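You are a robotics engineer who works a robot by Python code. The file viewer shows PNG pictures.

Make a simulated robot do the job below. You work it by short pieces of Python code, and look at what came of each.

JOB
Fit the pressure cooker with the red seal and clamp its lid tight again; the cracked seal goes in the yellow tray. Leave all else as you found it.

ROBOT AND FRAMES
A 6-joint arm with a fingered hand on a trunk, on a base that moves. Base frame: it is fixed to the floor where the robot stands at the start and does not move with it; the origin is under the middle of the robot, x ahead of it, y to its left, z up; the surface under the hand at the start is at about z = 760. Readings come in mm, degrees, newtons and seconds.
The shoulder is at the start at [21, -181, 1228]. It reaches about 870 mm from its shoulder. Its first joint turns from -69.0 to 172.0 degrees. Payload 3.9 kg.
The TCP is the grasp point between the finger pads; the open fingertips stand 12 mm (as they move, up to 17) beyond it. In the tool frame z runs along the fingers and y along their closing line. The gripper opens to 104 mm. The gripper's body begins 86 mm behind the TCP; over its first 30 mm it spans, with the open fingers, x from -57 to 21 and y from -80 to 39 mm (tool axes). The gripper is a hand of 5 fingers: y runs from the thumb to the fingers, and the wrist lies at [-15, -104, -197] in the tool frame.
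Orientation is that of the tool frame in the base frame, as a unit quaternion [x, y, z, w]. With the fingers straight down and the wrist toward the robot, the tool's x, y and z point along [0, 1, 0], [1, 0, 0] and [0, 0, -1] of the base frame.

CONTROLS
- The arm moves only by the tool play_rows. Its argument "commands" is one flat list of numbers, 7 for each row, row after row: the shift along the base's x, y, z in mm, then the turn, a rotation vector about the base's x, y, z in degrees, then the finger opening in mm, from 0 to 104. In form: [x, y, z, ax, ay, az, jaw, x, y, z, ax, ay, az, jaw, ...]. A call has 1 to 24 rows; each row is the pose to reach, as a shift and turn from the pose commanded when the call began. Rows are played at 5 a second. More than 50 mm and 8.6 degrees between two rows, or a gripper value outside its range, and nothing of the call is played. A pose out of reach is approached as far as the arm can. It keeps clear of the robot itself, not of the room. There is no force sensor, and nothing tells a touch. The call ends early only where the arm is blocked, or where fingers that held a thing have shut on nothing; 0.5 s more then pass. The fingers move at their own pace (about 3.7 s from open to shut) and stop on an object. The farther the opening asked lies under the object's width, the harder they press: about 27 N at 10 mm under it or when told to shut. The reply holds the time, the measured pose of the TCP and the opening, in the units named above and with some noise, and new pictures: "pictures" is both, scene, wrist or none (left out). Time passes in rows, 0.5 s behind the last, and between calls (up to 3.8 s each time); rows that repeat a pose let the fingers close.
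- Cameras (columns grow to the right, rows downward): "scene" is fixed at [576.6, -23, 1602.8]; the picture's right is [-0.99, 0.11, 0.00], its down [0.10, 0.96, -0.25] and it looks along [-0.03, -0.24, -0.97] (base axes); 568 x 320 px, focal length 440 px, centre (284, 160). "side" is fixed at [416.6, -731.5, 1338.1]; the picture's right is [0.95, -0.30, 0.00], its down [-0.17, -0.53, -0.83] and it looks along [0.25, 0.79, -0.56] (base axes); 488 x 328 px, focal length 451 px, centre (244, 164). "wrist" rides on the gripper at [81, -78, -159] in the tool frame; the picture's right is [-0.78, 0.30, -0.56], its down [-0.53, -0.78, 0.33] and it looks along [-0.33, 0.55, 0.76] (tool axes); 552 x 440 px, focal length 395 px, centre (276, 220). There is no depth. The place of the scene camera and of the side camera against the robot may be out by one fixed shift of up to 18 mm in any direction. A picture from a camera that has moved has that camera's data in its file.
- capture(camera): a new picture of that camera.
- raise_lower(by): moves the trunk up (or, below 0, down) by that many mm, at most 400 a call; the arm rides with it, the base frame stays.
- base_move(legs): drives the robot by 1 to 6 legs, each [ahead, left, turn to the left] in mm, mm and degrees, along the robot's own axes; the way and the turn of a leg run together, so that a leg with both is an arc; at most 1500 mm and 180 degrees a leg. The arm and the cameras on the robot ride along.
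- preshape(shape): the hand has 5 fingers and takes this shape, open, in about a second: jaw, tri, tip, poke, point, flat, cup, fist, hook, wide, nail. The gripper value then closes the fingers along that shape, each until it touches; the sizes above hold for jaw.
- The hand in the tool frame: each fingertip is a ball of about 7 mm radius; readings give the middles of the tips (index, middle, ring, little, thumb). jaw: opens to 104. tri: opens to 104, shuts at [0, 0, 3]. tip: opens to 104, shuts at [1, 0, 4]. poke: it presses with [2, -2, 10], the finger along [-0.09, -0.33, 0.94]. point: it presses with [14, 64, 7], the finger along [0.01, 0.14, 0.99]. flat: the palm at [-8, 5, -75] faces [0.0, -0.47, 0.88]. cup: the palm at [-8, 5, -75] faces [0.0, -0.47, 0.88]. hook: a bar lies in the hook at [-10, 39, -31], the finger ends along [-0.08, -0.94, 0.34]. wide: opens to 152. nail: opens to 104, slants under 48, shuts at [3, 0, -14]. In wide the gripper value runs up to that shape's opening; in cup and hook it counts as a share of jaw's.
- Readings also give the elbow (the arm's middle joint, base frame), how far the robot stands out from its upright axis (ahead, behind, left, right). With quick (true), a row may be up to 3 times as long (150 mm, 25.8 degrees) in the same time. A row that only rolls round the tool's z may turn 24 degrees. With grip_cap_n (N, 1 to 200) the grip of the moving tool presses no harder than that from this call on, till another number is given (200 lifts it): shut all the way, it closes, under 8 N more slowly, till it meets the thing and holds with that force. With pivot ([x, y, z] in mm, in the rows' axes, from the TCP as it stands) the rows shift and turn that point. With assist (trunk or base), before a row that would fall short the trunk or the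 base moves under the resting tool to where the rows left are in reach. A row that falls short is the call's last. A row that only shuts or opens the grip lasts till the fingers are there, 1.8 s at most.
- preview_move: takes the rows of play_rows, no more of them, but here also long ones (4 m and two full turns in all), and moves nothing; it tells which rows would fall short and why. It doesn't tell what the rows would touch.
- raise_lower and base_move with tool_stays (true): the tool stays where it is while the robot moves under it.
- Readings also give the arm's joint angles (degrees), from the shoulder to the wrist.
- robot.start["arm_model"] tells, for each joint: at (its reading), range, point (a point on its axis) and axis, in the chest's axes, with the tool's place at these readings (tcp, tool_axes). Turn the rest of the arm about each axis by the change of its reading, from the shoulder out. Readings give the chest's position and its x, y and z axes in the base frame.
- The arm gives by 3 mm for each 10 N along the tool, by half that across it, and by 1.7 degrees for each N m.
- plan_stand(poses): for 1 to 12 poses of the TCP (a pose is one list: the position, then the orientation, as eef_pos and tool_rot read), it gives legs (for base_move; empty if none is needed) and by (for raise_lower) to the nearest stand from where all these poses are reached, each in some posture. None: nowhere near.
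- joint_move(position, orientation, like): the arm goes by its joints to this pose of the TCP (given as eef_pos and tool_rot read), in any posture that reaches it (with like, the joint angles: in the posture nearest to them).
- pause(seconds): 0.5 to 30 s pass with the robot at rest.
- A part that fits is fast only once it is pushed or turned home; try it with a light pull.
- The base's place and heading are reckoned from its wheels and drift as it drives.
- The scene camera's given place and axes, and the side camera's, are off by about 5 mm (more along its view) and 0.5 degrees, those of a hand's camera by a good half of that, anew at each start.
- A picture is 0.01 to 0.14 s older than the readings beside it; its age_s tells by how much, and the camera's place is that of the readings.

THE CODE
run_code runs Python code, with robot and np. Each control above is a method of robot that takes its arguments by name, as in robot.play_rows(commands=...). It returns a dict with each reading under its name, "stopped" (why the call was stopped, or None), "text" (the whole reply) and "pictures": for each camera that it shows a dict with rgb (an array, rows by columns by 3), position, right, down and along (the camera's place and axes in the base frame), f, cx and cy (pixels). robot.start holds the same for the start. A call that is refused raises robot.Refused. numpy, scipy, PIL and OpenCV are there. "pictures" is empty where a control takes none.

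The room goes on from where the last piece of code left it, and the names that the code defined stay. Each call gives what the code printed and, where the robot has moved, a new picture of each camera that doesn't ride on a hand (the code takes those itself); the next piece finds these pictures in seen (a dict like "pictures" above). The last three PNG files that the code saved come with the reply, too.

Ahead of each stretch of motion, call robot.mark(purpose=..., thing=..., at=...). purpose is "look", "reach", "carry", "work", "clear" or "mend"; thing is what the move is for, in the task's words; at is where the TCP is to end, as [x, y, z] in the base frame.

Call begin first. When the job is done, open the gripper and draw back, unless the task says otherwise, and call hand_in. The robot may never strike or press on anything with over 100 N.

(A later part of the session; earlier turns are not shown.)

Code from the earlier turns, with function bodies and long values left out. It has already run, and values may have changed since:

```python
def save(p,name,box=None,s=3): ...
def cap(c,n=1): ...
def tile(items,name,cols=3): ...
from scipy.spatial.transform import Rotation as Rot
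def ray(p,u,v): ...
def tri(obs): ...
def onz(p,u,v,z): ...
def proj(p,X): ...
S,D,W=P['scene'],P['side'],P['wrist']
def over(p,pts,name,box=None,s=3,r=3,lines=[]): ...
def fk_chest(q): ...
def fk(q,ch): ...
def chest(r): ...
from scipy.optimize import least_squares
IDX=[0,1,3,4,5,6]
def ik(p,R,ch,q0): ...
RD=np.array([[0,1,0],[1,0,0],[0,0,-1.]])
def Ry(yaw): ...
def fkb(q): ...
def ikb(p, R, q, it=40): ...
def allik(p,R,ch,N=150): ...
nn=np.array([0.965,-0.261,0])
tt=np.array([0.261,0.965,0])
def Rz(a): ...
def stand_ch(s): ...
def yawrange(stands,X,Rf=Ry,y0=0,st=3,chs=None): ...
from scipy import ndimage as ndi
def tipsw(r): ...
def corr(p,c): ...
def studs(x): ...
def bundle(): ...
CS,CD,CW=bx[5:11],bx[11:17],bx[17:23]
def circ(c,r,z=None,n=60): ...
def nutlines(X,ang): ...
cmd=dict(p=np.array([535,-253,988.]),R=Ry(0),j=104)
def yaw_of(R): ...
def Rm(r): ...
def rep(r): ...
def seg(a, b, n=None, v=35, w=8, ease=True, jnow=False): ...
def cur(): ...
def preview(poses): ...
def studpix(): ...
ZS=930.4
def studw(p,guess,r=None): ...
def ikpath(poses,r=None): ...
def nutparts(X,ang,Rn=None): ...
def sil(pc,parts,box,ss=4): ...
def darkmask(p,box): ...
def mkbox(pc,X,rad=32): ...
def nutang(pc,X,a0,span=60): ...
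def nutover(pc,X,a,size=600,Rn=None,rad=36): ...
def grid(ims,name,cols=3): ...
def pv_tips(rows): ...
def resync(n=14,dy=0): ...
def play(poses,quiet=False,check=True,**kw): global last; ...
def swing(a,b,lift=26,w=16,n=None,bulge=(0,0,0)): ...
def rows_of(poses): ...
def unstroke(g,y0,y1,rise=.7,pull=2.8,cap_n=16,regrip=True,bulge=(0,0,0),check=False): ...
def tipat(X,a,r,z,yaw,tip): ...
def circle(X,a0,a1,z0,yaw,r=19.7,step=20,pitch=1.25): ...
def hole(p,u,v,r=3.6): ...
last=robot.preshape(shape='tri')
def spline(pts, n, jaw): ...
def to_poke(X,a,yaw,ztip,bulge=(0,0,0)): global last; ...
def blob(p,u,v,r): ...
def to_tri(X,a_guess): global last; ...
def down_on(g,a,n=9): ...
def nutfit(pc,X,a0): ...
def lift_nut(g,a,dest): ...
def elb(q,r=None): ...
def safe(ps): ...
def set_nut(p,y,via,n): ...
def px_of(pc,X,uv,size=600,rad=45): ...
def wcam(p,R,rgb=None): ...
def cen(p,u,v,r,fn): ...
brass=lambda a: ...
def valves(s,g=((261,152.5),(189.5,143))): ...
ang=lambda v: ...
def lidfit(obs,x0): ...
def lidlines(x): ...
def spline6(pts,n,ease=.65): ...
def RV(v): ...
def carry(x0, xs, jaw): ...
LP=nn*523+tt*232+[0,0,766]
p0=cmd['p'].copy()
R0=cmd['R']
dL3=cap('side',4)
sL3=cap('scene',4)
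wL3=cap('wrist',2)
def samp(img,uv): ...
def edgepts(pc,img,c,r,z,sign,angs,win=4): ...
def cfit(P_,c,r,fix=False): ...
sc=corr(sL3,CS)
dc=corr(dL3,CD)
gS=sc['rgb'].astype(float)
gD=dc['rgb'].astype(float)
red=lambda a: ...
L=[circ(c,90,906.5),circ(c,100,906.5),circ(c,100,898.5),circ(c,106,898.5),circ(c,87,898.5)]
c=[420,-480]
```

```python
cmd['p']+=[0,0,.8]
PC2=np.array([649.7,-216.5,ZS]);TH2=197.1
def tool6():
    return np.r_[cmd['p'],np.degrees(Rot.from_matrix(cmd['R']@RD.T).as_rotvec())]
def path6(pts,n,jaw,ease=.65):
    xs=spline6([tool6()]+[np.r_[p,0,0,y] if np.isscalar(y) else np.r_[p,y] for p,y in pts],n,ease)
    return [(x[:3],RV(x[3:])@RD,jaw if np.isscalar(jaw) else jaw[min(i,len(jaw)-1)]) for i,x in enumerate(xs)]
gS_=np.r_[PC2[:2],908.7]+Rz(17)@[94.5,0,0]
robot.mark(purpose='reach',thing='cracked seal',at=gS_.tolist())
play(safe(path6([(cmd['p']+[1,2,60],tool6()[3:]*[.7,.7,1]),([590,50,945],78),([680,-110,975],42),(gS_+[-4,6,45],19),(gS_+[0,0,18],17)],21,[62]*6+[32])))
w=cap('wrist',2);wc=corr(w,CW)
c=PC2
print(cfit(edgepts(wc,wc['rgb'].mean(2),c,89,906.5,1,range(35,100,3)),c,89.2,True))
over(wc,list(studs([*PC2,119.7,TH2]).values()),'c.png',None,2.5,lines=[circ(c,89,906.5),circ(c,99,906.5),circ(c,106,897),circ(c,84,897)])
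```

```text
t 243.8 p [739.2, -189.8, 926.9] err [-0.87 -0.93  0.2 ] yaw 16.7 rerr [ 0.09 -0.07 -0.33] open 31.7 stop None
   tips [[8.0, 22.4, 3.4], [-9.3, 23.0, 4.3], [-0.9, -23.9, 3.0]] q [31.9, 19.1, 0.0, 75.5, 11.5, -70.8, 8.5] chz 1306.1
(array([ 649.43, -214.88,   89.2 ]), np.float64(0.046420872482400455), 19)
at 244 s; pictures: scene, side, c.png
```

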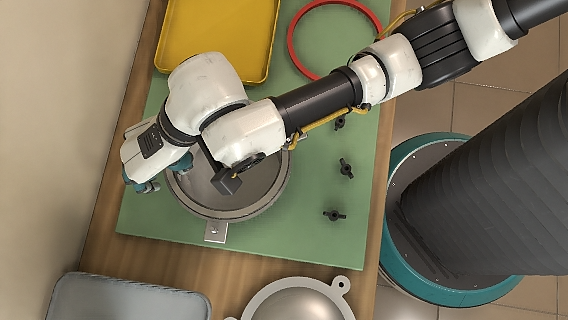

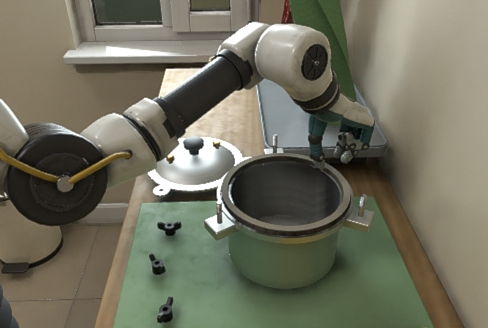

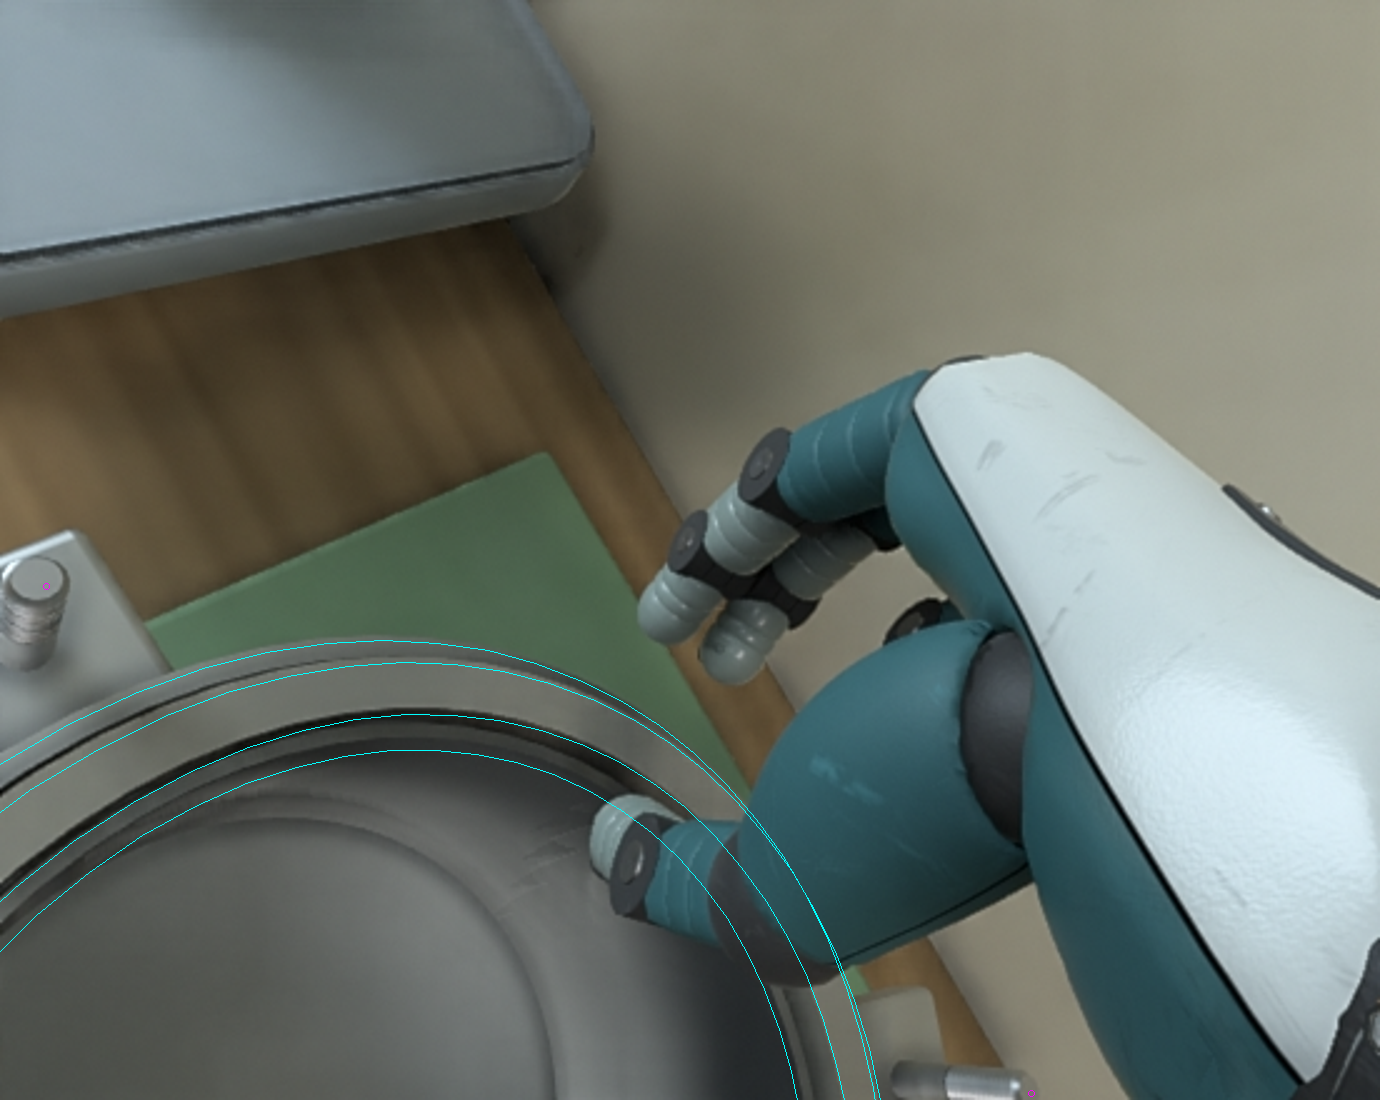

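```python
gS_=gS_+[.3,.8,-.3]
play(seg(cur(),(gS_,17,22),n=4,jnow=True)+[(gS_,Ry(17),0)],grip_cap_n=18,check=False)
wa=cap('wrist',1);da=cap('side',1)
robot.mark(purpose='carry',thing='cracked seal',at=[735,-480,792])
play(seg(cur(),(gS_+[0,0,22],17,0),n=6),check=False)
wb=cap('wrist',2);db=cap('side',2)
grid([over(corr(q,CW),[],None,(0,180,420,440),2) for q in (wa,wb)]+[over(corr(q,CD),[],None,(195,120,380,260),4.5) for q in (da,db)],'c.png',2)
```

```text
t 246.3 p [742.7, -187.4, 908.4] err [ 2.33  0.67 -0.  ] yaw 16.7 rerr [ 0.12 -0.23 -0.26] open 7.1 stop None
   tips [[8.1, 7.6, 3.9], [-9.0, 9.8, 3.9], [0.1, -11.0, 1.8]] q [32.0, 18.4, 0.0, 72.3, 11.1, -67.6, 8.1] chz 1306.1
t 247.9 p [739.5, -187.2, 929.3] err [-0.87  0.87 -1.1 ] yaw 16.7 rerr [ 0.02 -0.16 -0.33] open 4.1 stop None
   tips [[9.3, 7.3, 3.3], [-9.1, 7.8, 2.7], [-0.9, -12.3, 3.7]] q [32.6, 18.9, 0.0, 75.1, 11.3, -71.2, 8.5] chz 1305.5
at 248 s; pictures: scene, side, c.png
```

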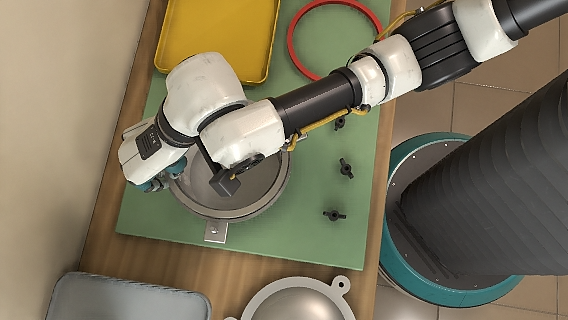

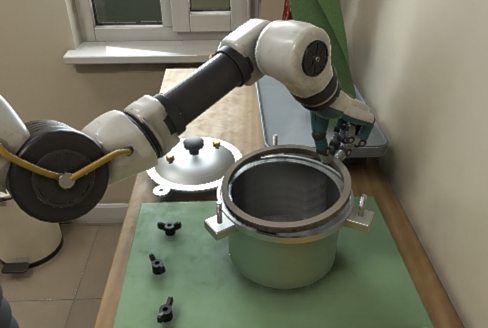

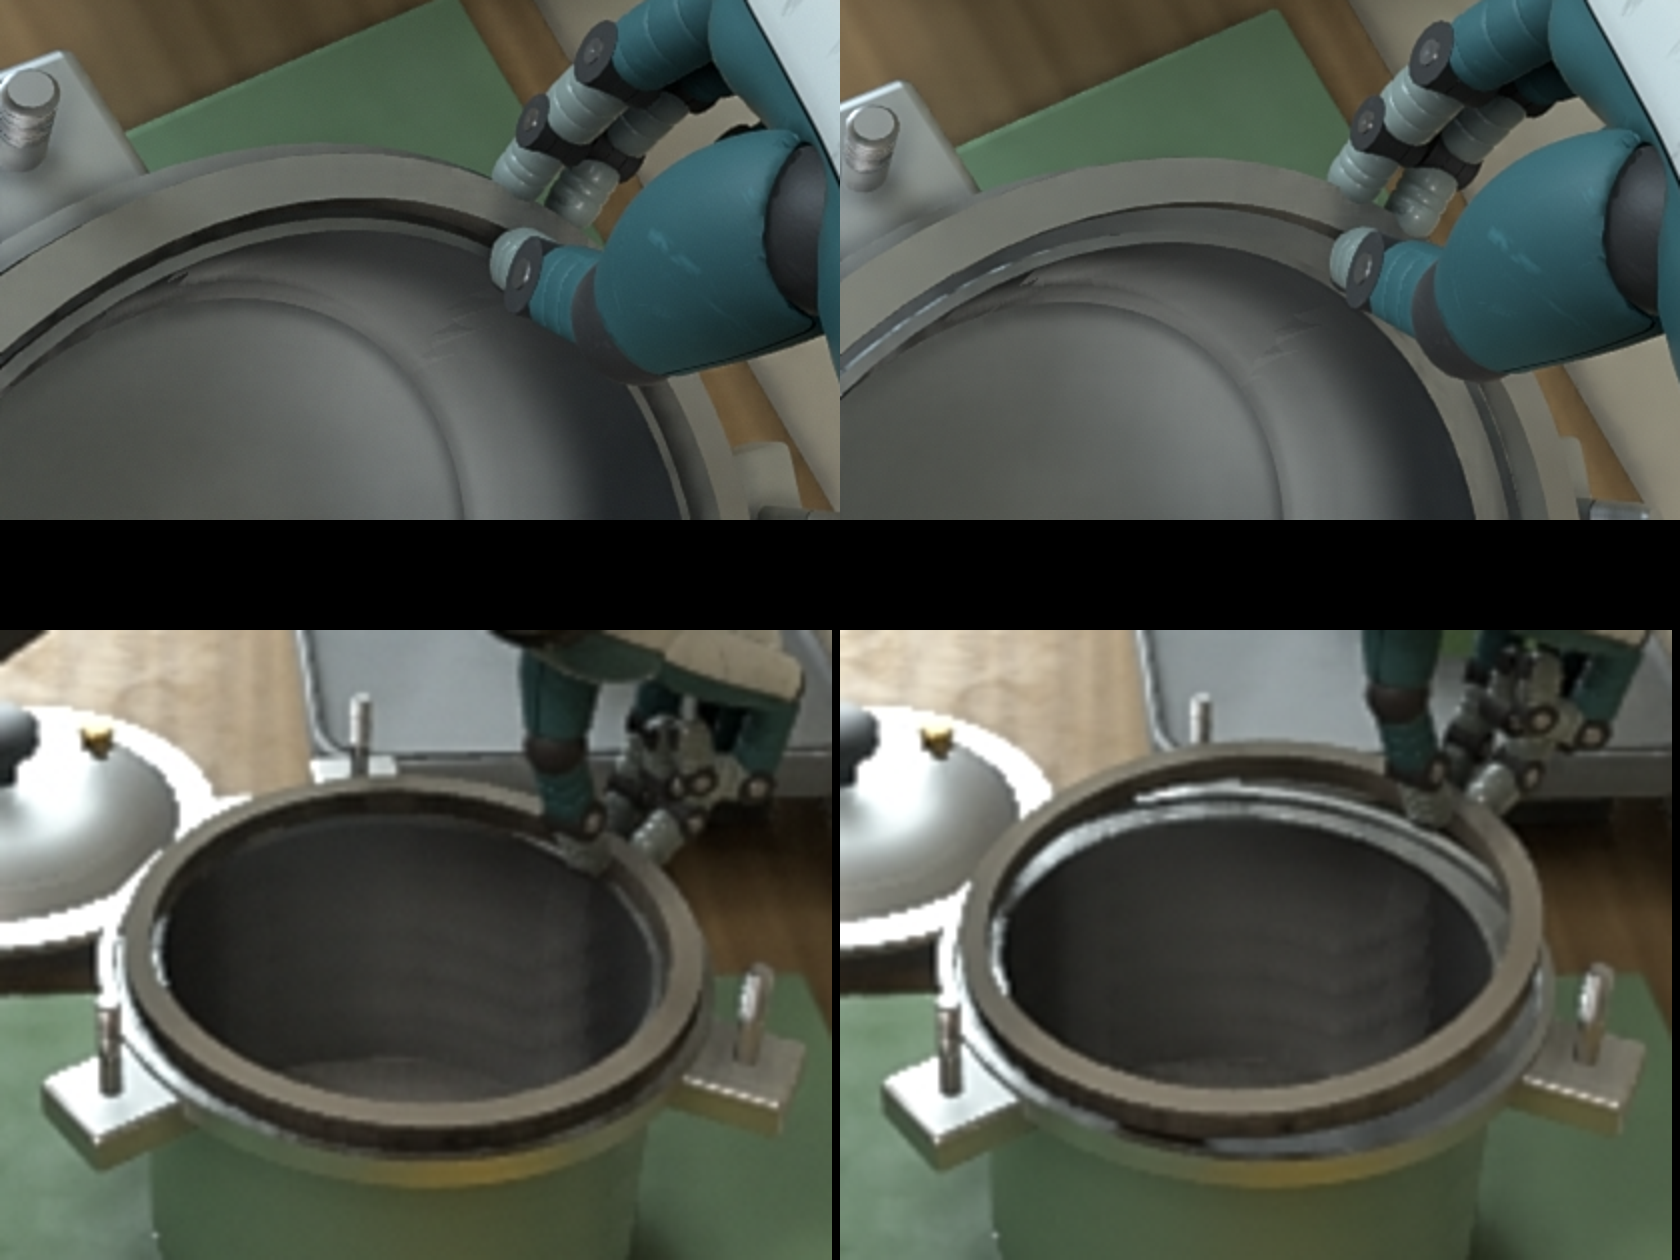

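```python
def Ryt(y,t): return Ry(y)@Rot.from_euler('x',t,degrees=True).as_matrix()
print(Ryt(17,8)@[0,-188,0])
p0=cmd['p'].copy()
play(safe([(p0+[0,0,24*k],Ryt(17,8*k),0) for k in (.1,.25,.45,.65,.85,1)]),grip_cap_n=24,check=False)
wc=cap('wrist',2);dc=cap('side',2)
grid([over(corr(q,CW),[],None,(0,180,420,440),2) for q in (wb,wc)]+[over(corr(q,CD),[],None,(195,105,380,260),4.5) for q in (db,dc)],'c.png',2)
```

```text
[-178.04  -54.43   26.16]
t 249.5 p [741.6, -188.1, 952.8] err [ 1.23 -0.03 -1.6 ] yaw 16.6 rerr [ 0.02  0.03 -0.37] open 3.8 stop None
   tips [[8.1, 6.7, 4.2], [-10.3, 7.3, 2.9], [0.2, -9.9, 2.3]] q [40.8, 18.5, 0.0, 68.6, 11.5, -81.1, 6.1] chz 1306.4
at 250 s; pictures: scene, side, c.png
```

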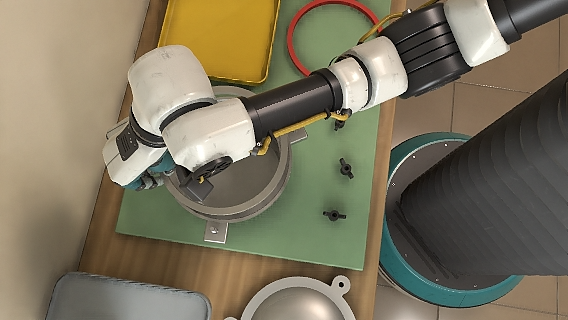

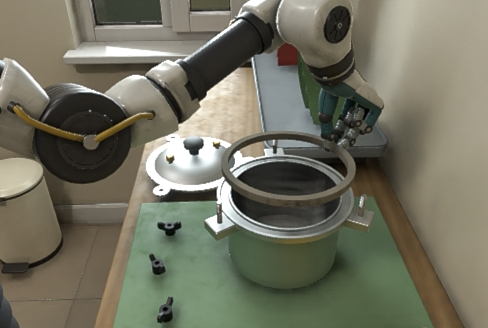

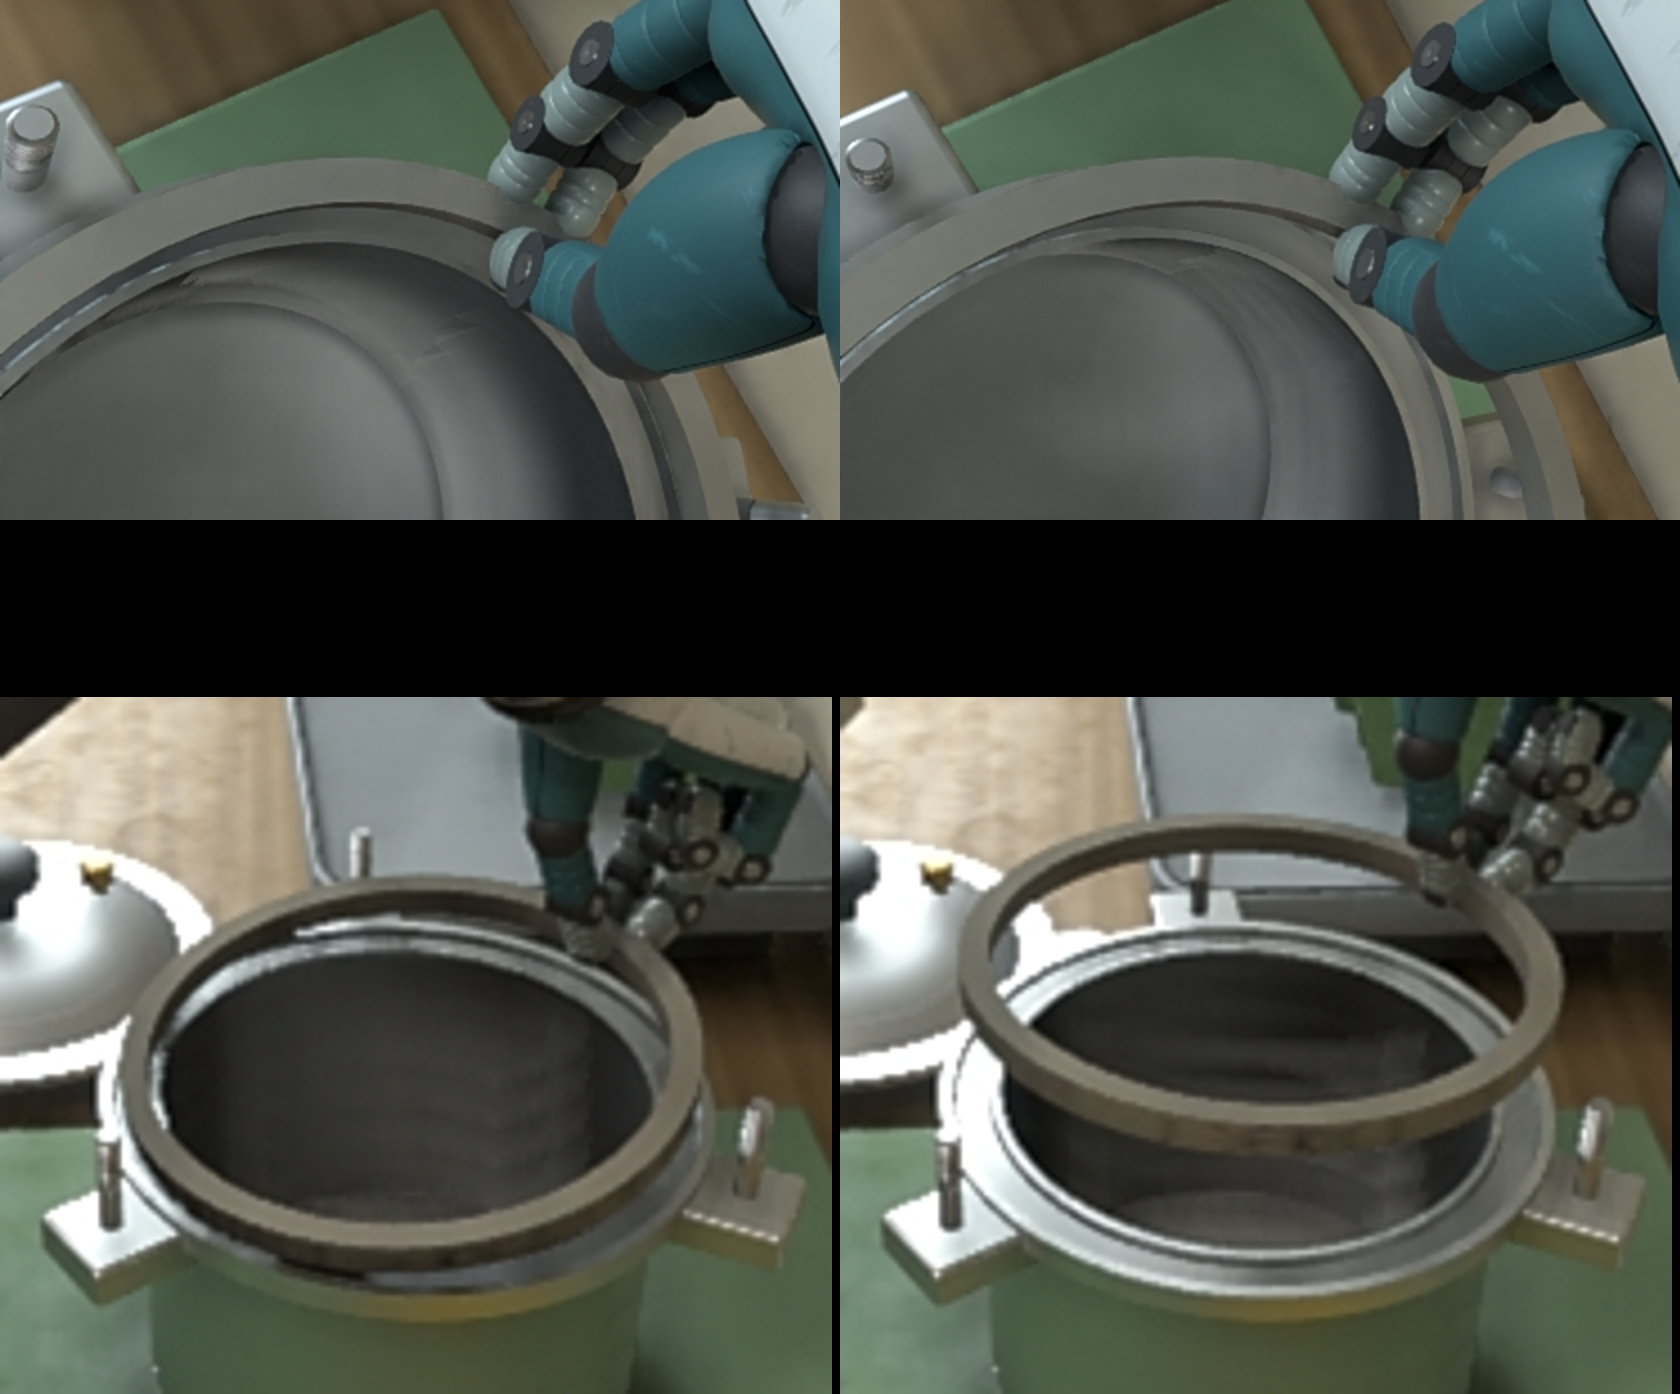

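```python
def rv_of(R): return np.degrees(Rot.from_matrix(R@RD.T).as_rotvec())
TC=nn*769+tt*(-338)
gT=TC+Rz(28)@[94.5,0,0]
robot.mark(purpose='carry',thing='cracked seal',at=(gT+[0,0,790]).tolist())
play(safe(path6([([741,-215,966],rv_of(Ryt(18,8))),([738,-420,960],rv_of(Ryt(25,8))),(gT+[0,3,905],rv_of(Ryt(28,8))),(gT+[0,0,835],rv_of(Ryt(28,8)))],18,0)))
wT=cap('wrist',2);sT=cap('scene',2);dT=cap('side',4)
def sq(c,h,z): return np.array([c+nn*a*h+tt*b*h+[0,0,z] for a,b in((1,1),(1,-1),(-1,-1),(-1,1),(1,1))])
L=[circ(TC,89,833),circ(TC,99,833),sq(TC,114,795)]
over(corr(wT,CW),[],'c.png',None,2.5,lines=L);over(corr(sT,CS),[],'b.png',(120,0,320,120),6,lines=L)
```

```text
[[ 17.32  40.21  20.25  69.69  13.85 -81.52   5.22   0.   391.44]
 [ 17.77  39.78  22.02  70.92  15.82 -82.41   4.57   0.   395.99]
 [ 18.34  38.78  24.27  71.9   18.39 -82.55   3.72   0.   400.72]
 [ 19.02  37.45  27.08  72.8   21.63 -82.35   2.69   0.   406.66]
 [ 19.79  35.88  30.46  73.52  25.53 -81.84   1.46   0.   414.09]
 [ 20.64  34.14  34.28  73.86  29.98 -80.91  -0.04   0.   422.85]
 [ 21.56  32.34  38.35  73.62  34.81 -79.55  -1.94   0.   432.47]
 [ 22.53  30.66  42.36  72.64  39.74 -77.86  -4.37   0.   442.19]
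 [ 23.54  29.33  46.    70.88  44.45 -76.07  -7.43   0.   451.17]
 [ 24.56  28.55  48.99  68.39  48.63 -74.44 -11.07   0.   458.72]
 [ 25.68  28.44  51.11  64.77  52.13 -72.81 -15.68   0.   464.34]
 [ 27.    29.5   51.69  58.15  54.68 -70.26 -22.71   0.   466.94]
 [ 27.87  31.98  50.76  50.45  55.37 -67.77 -29.65   0.   467.18]
 [ 28.    34.23  49.21  44.72  54.68 -65.53 -33.74   0.   465.74]
 [ 28.    37.3   47.5   38.16  53.66 -63.07 -37.96   0.   465.08]
 [ 28.    43.15  45.67  27.85  52.08 -59.91 -44.2    0.   467.88]
 [ 28.    50.05  44.08  16.37  50.58 -56.65 -51.16   8.13 472.75]
 [ 28.    46.62  43.69  20.03  51.92 -57.   -49.83  14.96 467.77]]
Traceback (most recent call last):
  File "code69", line 6, in <module>
    play(safe(path6([([741,-215,966],rv_of(Ryt(18,8))),([738,-420,960],rv_of(Ryt(25,8))),(gT+[0,3,905],rv_of(Ryt(28,8))),(gT+[0,0,835],rv_of(Ryt(28,8)))],18,0)))
         ~~~~^^^^^^^^^^^^^^^^^^^^^^^^^^^^^^^^^^^^^^^^^^^^^^^^^^^^^^^^^^^^^^^^^^^^^^^^^^^^^^^^^^^^^^^^^^^^^^^^^^^^^^^^^^^^^^^^^^^^^^^^^^^^^^^^^^^^^^^^^^^^^^^^^^^
  File "code48", line 4, in safe
    if not ok: print(np.c_[a,el]);raise RuntimeError('ik')
                                  ^^^^^^^^^^^^^^^^^^^^^^^^
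RuntimeError: ik
at 250 s; pictures: none, as the robot has not moved
```

```python
ch=chest(last)
for dz in (0,-45,-90):
    c2=(ch[0]+[0,0,dz],ch[1])
    for P_,R_ in ((gT+[0,0,788],Ryt(28,8)),(np.array([513,-444,786]),Ryt(17,0)),(np.array([513,-444,830]),Ryt(17,8)),(np.array([518,-472,786]),Ryt(0,0)),(np.array([513,-444,900]),Ryt(17,8))):
        print(dz,P_,[np.round(q[IDX]).tolist() for q in allik(P_,R_,c2,60) if q[5]<0])
play(safe(path6([([741,-215,966],rv_of(Ryt(18,8))),([738,-420,960],rv_of(Ryt(25,8))),(gT+[0,0,918],rv_of(Ryt(28,8)))],15,0)))
wT=cap('wrist',2);sT=cap('scene',2);dT=cap('side',4)
def sq(c,h,z): return np.array([c+nn*a*h+tt*b*h+[0,0,z] for a,b in((1,1),(1,-1),(-1,-1),(-1,1),(1,1))])
L=[circ(TC,89,916),circ(TC,99,916),sq(TC,114,795)]
over(corr(wT,CW),[],'c.png',None,2.5,lines=L);over(corr(sT,CS),[],'b.png',(120,0,320,120),6,lines=L)
```

```text
0 [ 737.31 -482.51  788.  ] []
0 [ 513 -444  786] [[-43.0, 58.0, 98.0, 12.0, -20.0, 56.0]]
0 [ 513 -444  830] []
0 [ 518 -472  786] [[-44.0, 57.0, 96.0, 2.0, -28.0, 78.0]]
0 [ 513 -444  900] []
-45 [ 737.31 -482.51  788.  ] []
-45 [ 513 -444  786] []
-45 [ 513 -444  830] []
-45 [ 518 -472  786] []
-45 [ 513 -444  900] []
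-90 [ 737.31 -482.51  788.  ] [[37.0, 48.0, 38.0, 54.0, -63.0, -38.0]]
-90 [ 513 -444  786] []
-90 [ 513 -444  830] []
-90 [ 518 -472  786] []
-90 [ 513 -444  900] []
t 253.7 p [739.4, -481.8, 916.8] err [ 2.09  0.71 -1.2 ] yaw 27.7 rerr [-0.18  0.23 -0.34] open 4.5 stop None
   tips [[4.0, 7.9, 3.6], [-11.3, 7.5, 3.0], [-2.0, -9.8, 1.6]] q [32.0, 51.0, 0.0, 51.2, 54.8, -68.5, -28.9] chz 1305.4
at 254 s; pictures: scene, side, c.png, b.png
```

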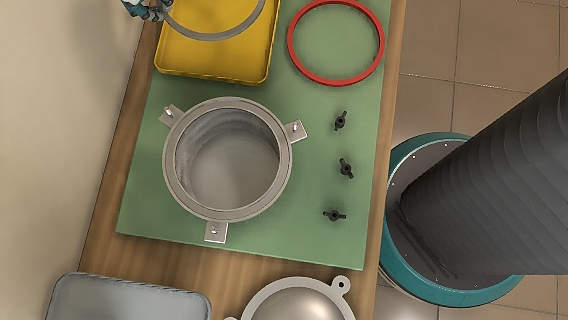

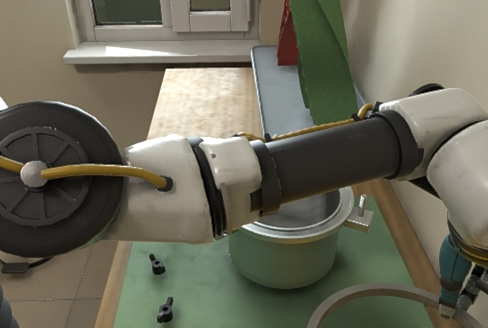

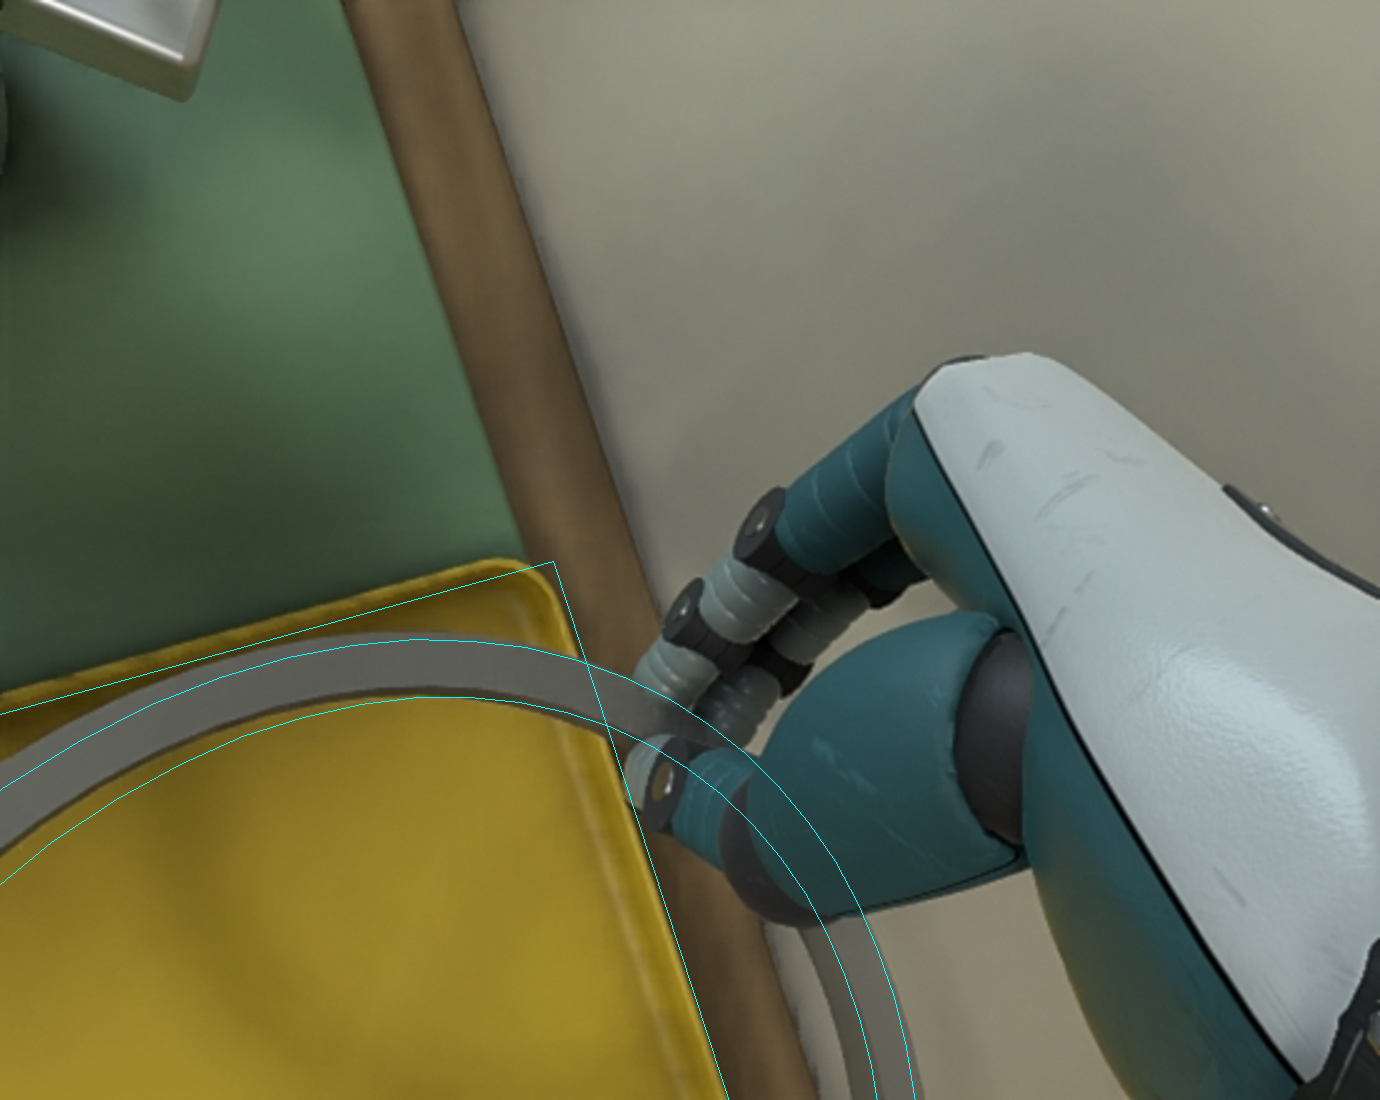

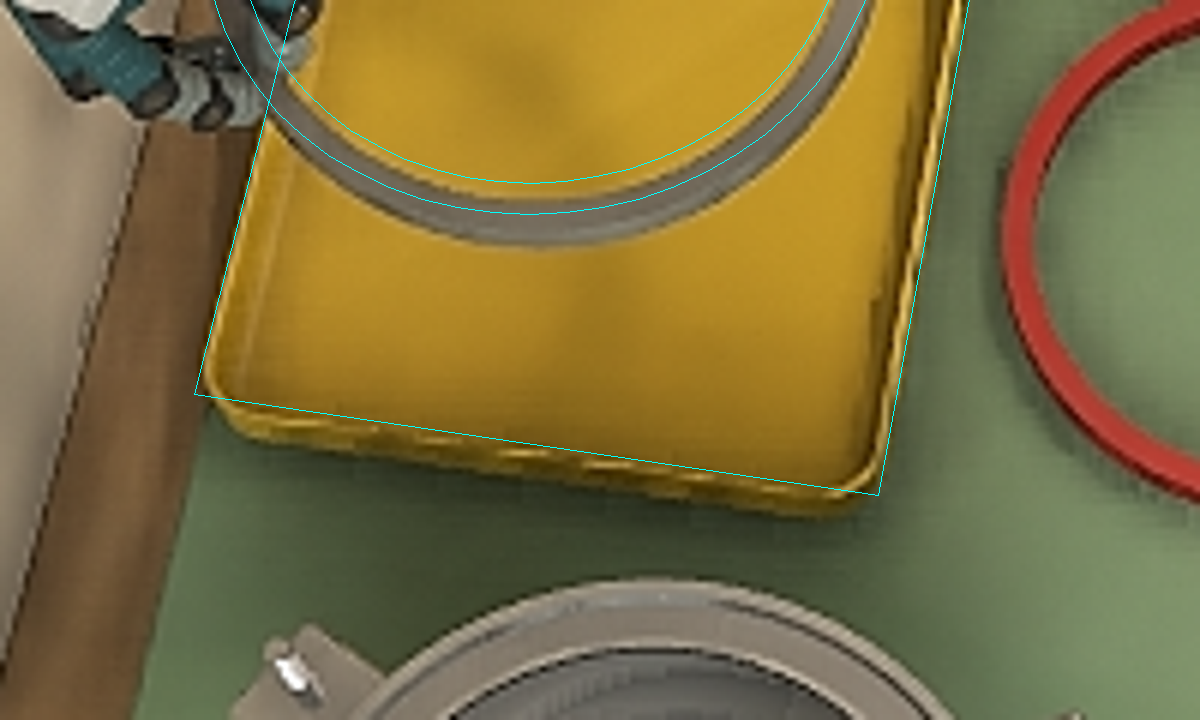

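```python
RH=11.
def ringpt(x,a,r,h): 
    a=np.radians(a);return np.c_[r*np.cos(a),r*np.sin(a),h*np.ones(len(a))]@RV([x[3],x[4],0]).T+x[:3]
def ringlines(x): 
    a=np.arange(0,361,5.);return [ringpt(x,a,r,h) for r in(89,99) for h in(0,-RH)]
def ringfit(x,views,wins=(6,3,1.5)):
    # views: (cam, img high on ring, angles, px per mm scale)
    x=np.array(x,float)
    for win in wins:
        M=[]
        for pc,img,an in views:
            an=np.array(an,float);H,Wd=img.shape
            for r,sg in((99.2,1),(89,-1)):
                t=proj(pc,ringpt(x,an,r,0));b=proj(pc,ringpt(x,an,r,-RH));tg=proj(pc,ringpt(x,an+1,r,0))-t
                nr=np.c_[tg[:,1],-tg[:,0]];nr/=np.linalg.norm(nr,axis=1,keepdims=True)
                nr*=np.sign(((proj(pc,ringpt(x,an,r+sg,0))-t)*nr).sum(1))[:,None]
                hb=((b-t)*nr).sum(1)>0
                for i in range(len(an)):
                    h=-RH if hb[i] else 0;u=b[i] if hb[i] else t[i]
                    k=pc['f']/((ringpt(x,an[i:i+1],r,h)[0]-pc['position'])@pc['along'])
                    s=np.arange(-max(win*k,1.5),max(win*k,1.5),.1);uv=u+s[:,None]*nr[i]
                    if uv.min()<.5 or uv[:,0].max()>Wd-.5 or uv[:,1].max()>H-.5: continue
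                    g=-ndi.gaussian_filter1d(samp(img,uv),5,order=1);j=np.argmax(g)
                    if 3<j<len(s)-4 and g[j]>.4: M.append((pc,an[i],r,h,uv[j],nr[i],max(.5,k*.7)))
        f=lambda y:np.array([(proj(pc,ringpt(y,np.array([a]),r,h))[0]-u)@n/s for pc,a,r,h,u,n,s in M])
        s=least_squares(f,x,loss='cauchy',f_scale=1);x=s.x
    print('ring',x,'n',len(M),'med',np.median(np.abs(s.fun)).round(2));return x
def grey(a):
    a=a.astype(float);return -150*(a.max(2)-a.min(2))/(a.max(2)+10)
xr=ringfit([*TC[:2],914,0,0],[(corr(wT,CW),grey(wT['rgb']),range(45,100,3)),(corr(sT,CS),grey(sT['rgb']),range(40,180,5)),(corr(dT,CD),grey(dT['rgb']),range(50,180,5))])
grid([over(corr(wT,CW),[],None,(0,200,420,440),2,lines=ringlines(xr)),over(corr(sT,CS),[],None,(140,0,290,90),5.6,lines=ringlines(xr)),over(corr(dT,CD),[],None,(290,250,488,328),4.2,lines=ringlines(xr))],'c.png',2)
```

```text
ring [ 655.63 -523.78  918.08   -4.44    2.46] n 102 med 0.67
at 254 s; pictures: c.png
```

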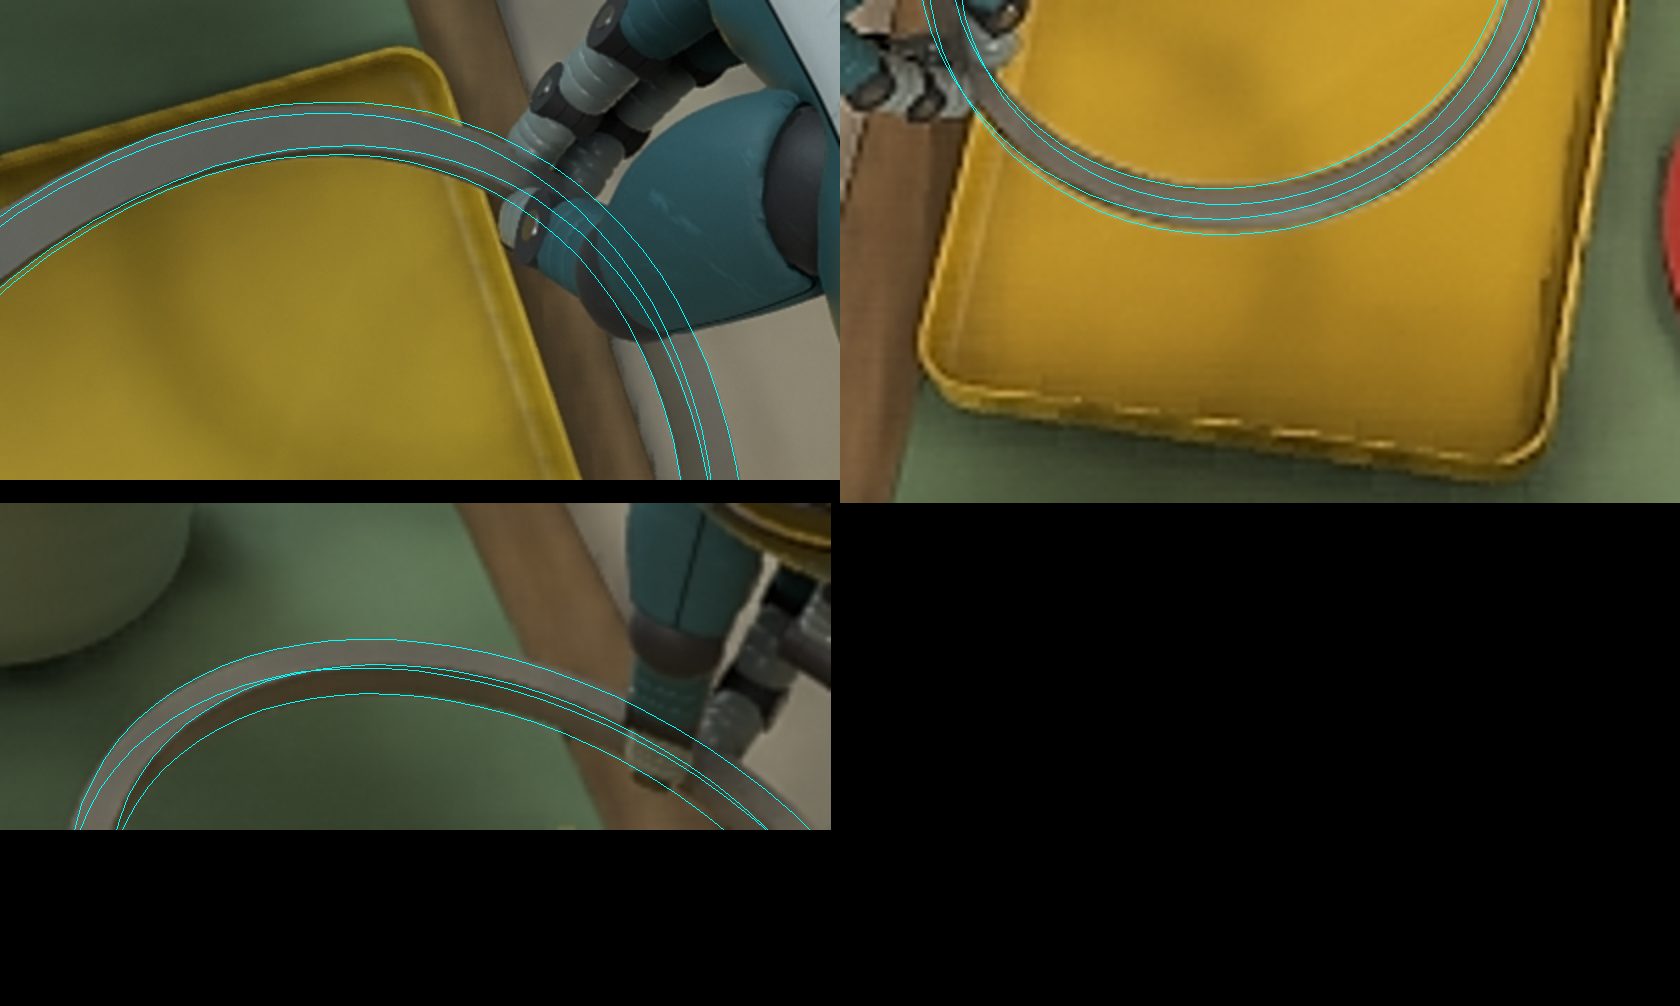

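```python
last=robot.raise_lower(by=-90);cmd['p']+=[0,0,-90];rep(last);print(last['chest position'],last['chest axes'])
wT=cap('wrist',2);sT=cap('scene',2)
xr=ringfit(xr+[0,0,-90,0,0],[(corr(wT,CW),grey(wT['rgb']),range(45,100,3)),(corr(sT,CS),grey(sT['rgb']),range(50,200,5))])
grid([over(corr(wT,CW),[],None,(0,200,420,440),2,lines=ringlines(xr)+[sq(nn*770-tt*332,113,795)]),over(corr(sT,CS),[],None,(140,0,290,90),5.6,lines=ringlines(xr)+[sq(nn*770-tt*332,113,795)])],'c.png',2)
print(xr[:3]@nn,xr[:3]@tt)
```

```text
t 255.4 p [738.7, -482.6, 829.4] err [ 1.39 -0.09  1.4 ] yaw 27.8 rerr [-0.22  0.13 -0.17] open 4.7 stop None
   tips [[3.7, 5.4, 3.1], [-9.0, 8.8, 3.8], [-5.3, -9.1, 1.7]] q [27.9, 54.7, 0.0, 58.4, 59.3, -68.1, -24.7] chz 1213.7
[12.9, -159.5, 1213.7] [[0.8631, 0.5022, -0.0538], [-0.5027, 0.8644, 0.0045], [0.0488, 0.0232, 0.9985]]
numpy/_core/fromnumeric.py:3860: RuntimeWarning: Mean of empty slice.
  return _methods._mean(a, axis=axis, dtype=dtype,
numpy/_core/_methods.py:144: RuntimeWarning: invalid value encountered in scalar divide
  ret = ret.dtype.type(ret / rcount)
ring [ 660.14 -522.97  827.48   -4.19    1.07] n 0 med nan
773.5296144737154 -332.37424243909885
at 255 s; pictures: scene, side, c.png
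```

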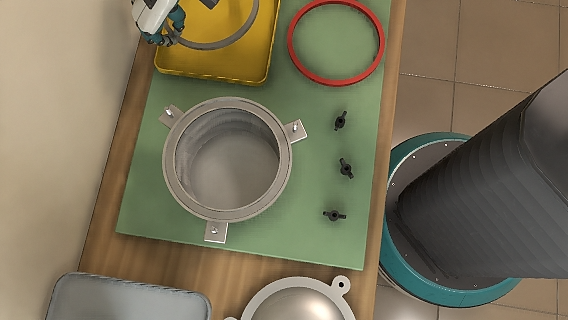

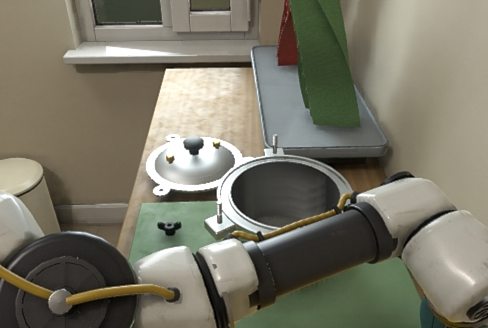

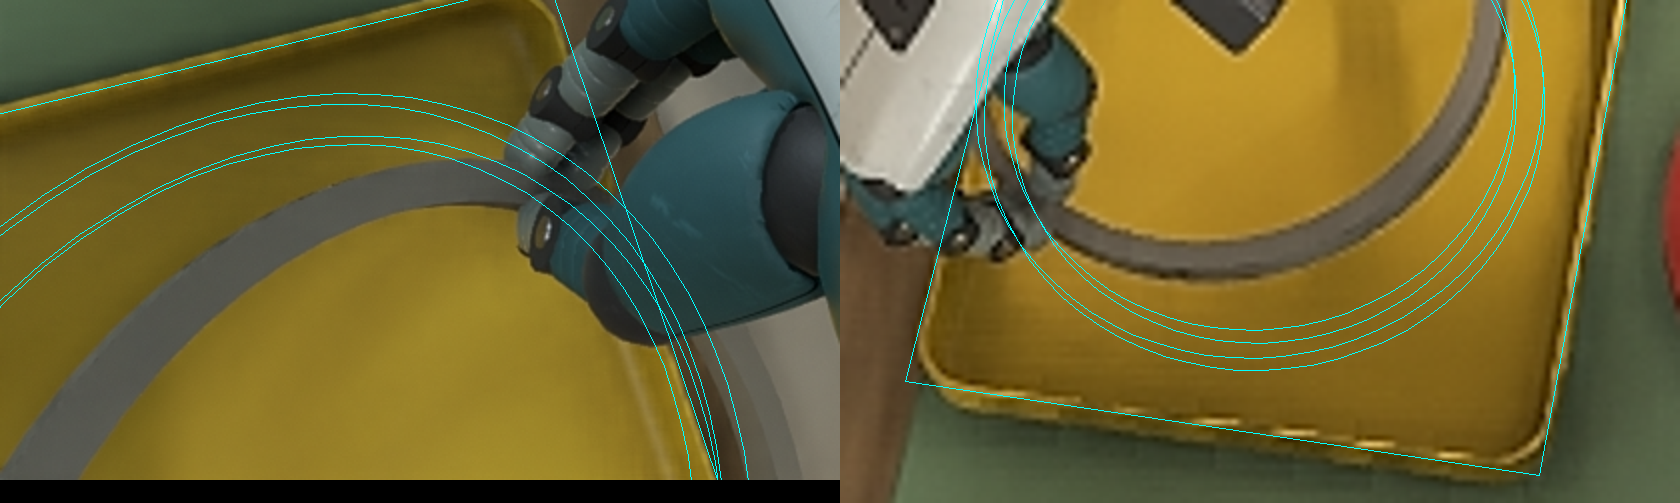

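```python
c0=np.array([738.7,-482.6,0])-Rz(46)@[94,0,0]
xr=ringfit([*c0[:2],830,0,0],[(corr(wT,CW),grey(wT['rgb']),range(70,125,3)),(corr(sT,CS),grey(sT['rgb']),range(60,200,5))],wins=(12,8,5,3,1.5))
grid([over(corr(wT,CW),[],None,(0,200,420,440),2,lines=ringlines(xr)+[sq(nn*770-tt*332,113,795)]),over(corr(sT,CS),[],None,(140,0,290,90),5.6,lines=ringlines(xr)+[sq(nn*770-tt*332,113,795)])],'c.png',2)
print(xr[:3]@nn,xr[:3]@tt)
```

```text
ring [ 670.79 -545.41  859.58  -12.22   -5.26] n 77 med 0.45
789.6608609326162 -351.24599369568415
at 255 s; pictures: c.png
```

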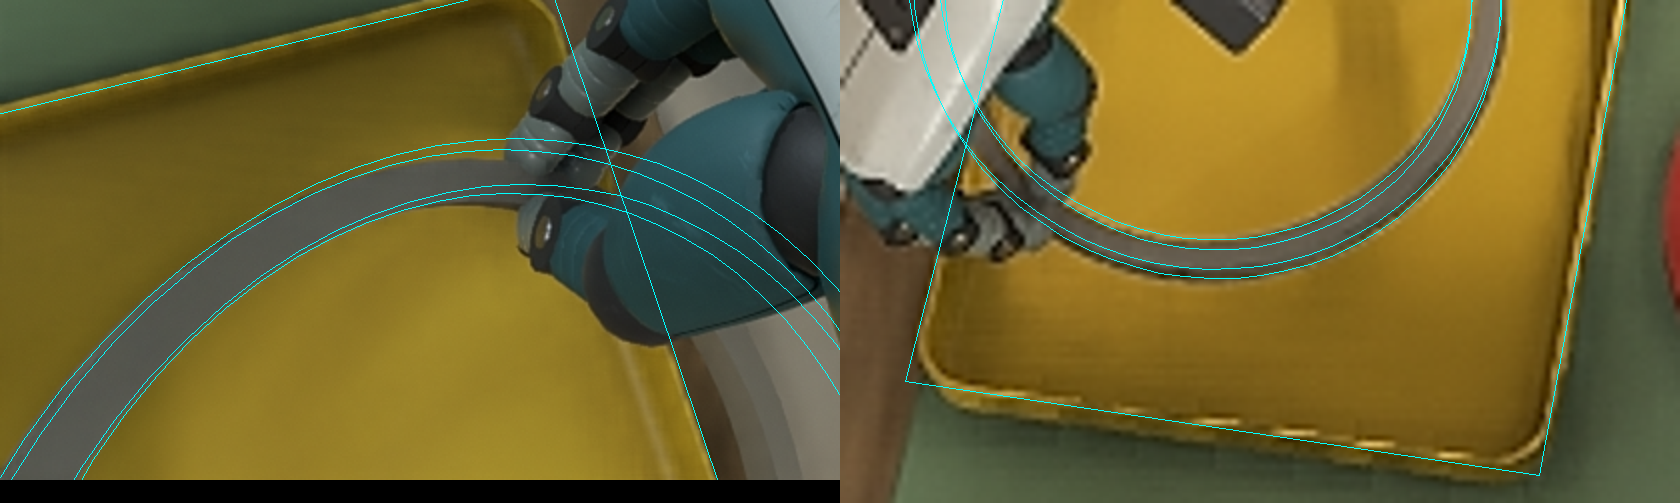

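```python
wc_=corr(wT,CW);sc_=corr(sT,CS)
MP=[(wc_,20,440),(wc_,70,372),(wc_,140,319),(wc_,235,290),(wc_,360,368),(wc_,386,440),(sc_,140+(1200-840)/5.6,261/5.6),(sc_,140+(1400-840)/5.6,195/5.6),(sc_,140+(1489-840)/5.6,20/5.6),(sc_,140+(1080-840)/5.6,235/5.6),(sc_,140+(985-840)/5.6,145/5.6)]
an=np.arange(0,360,.25)
def f(x):
    Pm=ringpt(x,an,94,-5.5)
    return [np.linalg.norm(proj(pc,Pm)-[u,v],axis=1).min()/(2 if pc is wc_ else .6) for pc,u,v in MP]+[np.linalg.norm(Pm-[738,-483,823],axis=1).min()/3]
s=least_squares(f,[673,-550,835,0,0]);print(s.x,s.fun);xr=s.x
xr=ringfit(xr,[(wc_,grey(wT['rgb']),list(range(65,125,3))+list(range(-25,5,3))),(sc_,grey(sT['rgb']),range(60,200,5))],wins=(3,1.5))
grid([over(wc_,[],None,(0,200,420,440),2,lines=ringlines(xr)),over(sc_,[],None,(140,0,290,90),5.6,lines=ringlines(xr))],'c.png',2)
print(xr[:3]@nn,xr[:3]@tt)
```

```text
[ 670.76 -549.42  832.72    2.26    3.71] [0.23 0.96 0.19 0.15 0.42 0.32 1.06 0.57 0.62 0.63 0.37 0.85]
ring [ 670.14 -549.34  834.21   -0.27    4.63] n 91 med 0.27
790.0654239940559 -355.20175974669337
at 255 s; pictures: c.png
```

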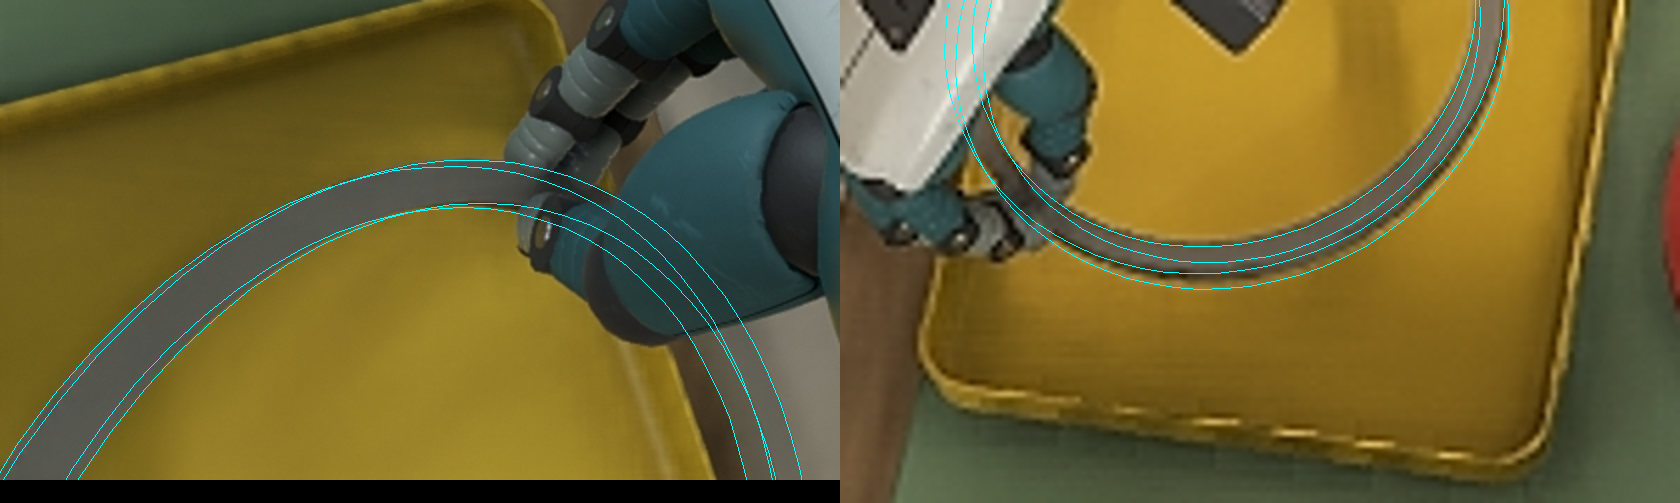

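```python
TC=nn*769+tt*(-331)
x0=np.r_[xr[:3]-[1,0,1],1,3,0]
play(safe(carry(x0,spline6([x0,[*TC[:2],815,0,0,-14]],5),0)),grip_cap_n=16,check=False)
wT=cap('wrist',2);sT=cap('scene',2);wc_=corr(wT,CW);sc_=corr(sT,CS)
xr=ringfit([*TC[:2],814,0,0],[(wc_,grey(wT['rgb']),list(range(50,110,3))+list(range(-40,-10,3))),(sc_,grey(sT['rgb']),range(50,215,5))],wins=(8,5,3,1.5))
L=ringlines(xr)+[sq(nn*770-tt*332,113,795)]
grid([over(wc_,[],None,(0,180,420,440),2,lines=L),over(sc_,[],None,(140,0,290,90),5.6,lines=L)],'c.png',2)
print(xr[:3]@nn,xr[:3]@tt)
```

```text
t 256.8 p [737.5, -472.5, 812.6] err [-0.68 -0.6   0.4 ] yaw 13.9 rerr [-0.22 -0.33  0.17] open 3.9 stop None
   tips [[7.5, 7.1, 2.7], [-9.9, 7.9, 2.8], [-2.8, -10.2, 1.9]] q [19.0, 53.3, 0.0, 67.7, 48.7, -60.4, -2.0] chz 1213.8
ring [ 648.27 -502.74  814.34   -1.71   -2.78] n 103 med 0.33
756.795196841075 -315.9485517130029
at 257 s; pictures: scene, side, c.png
```

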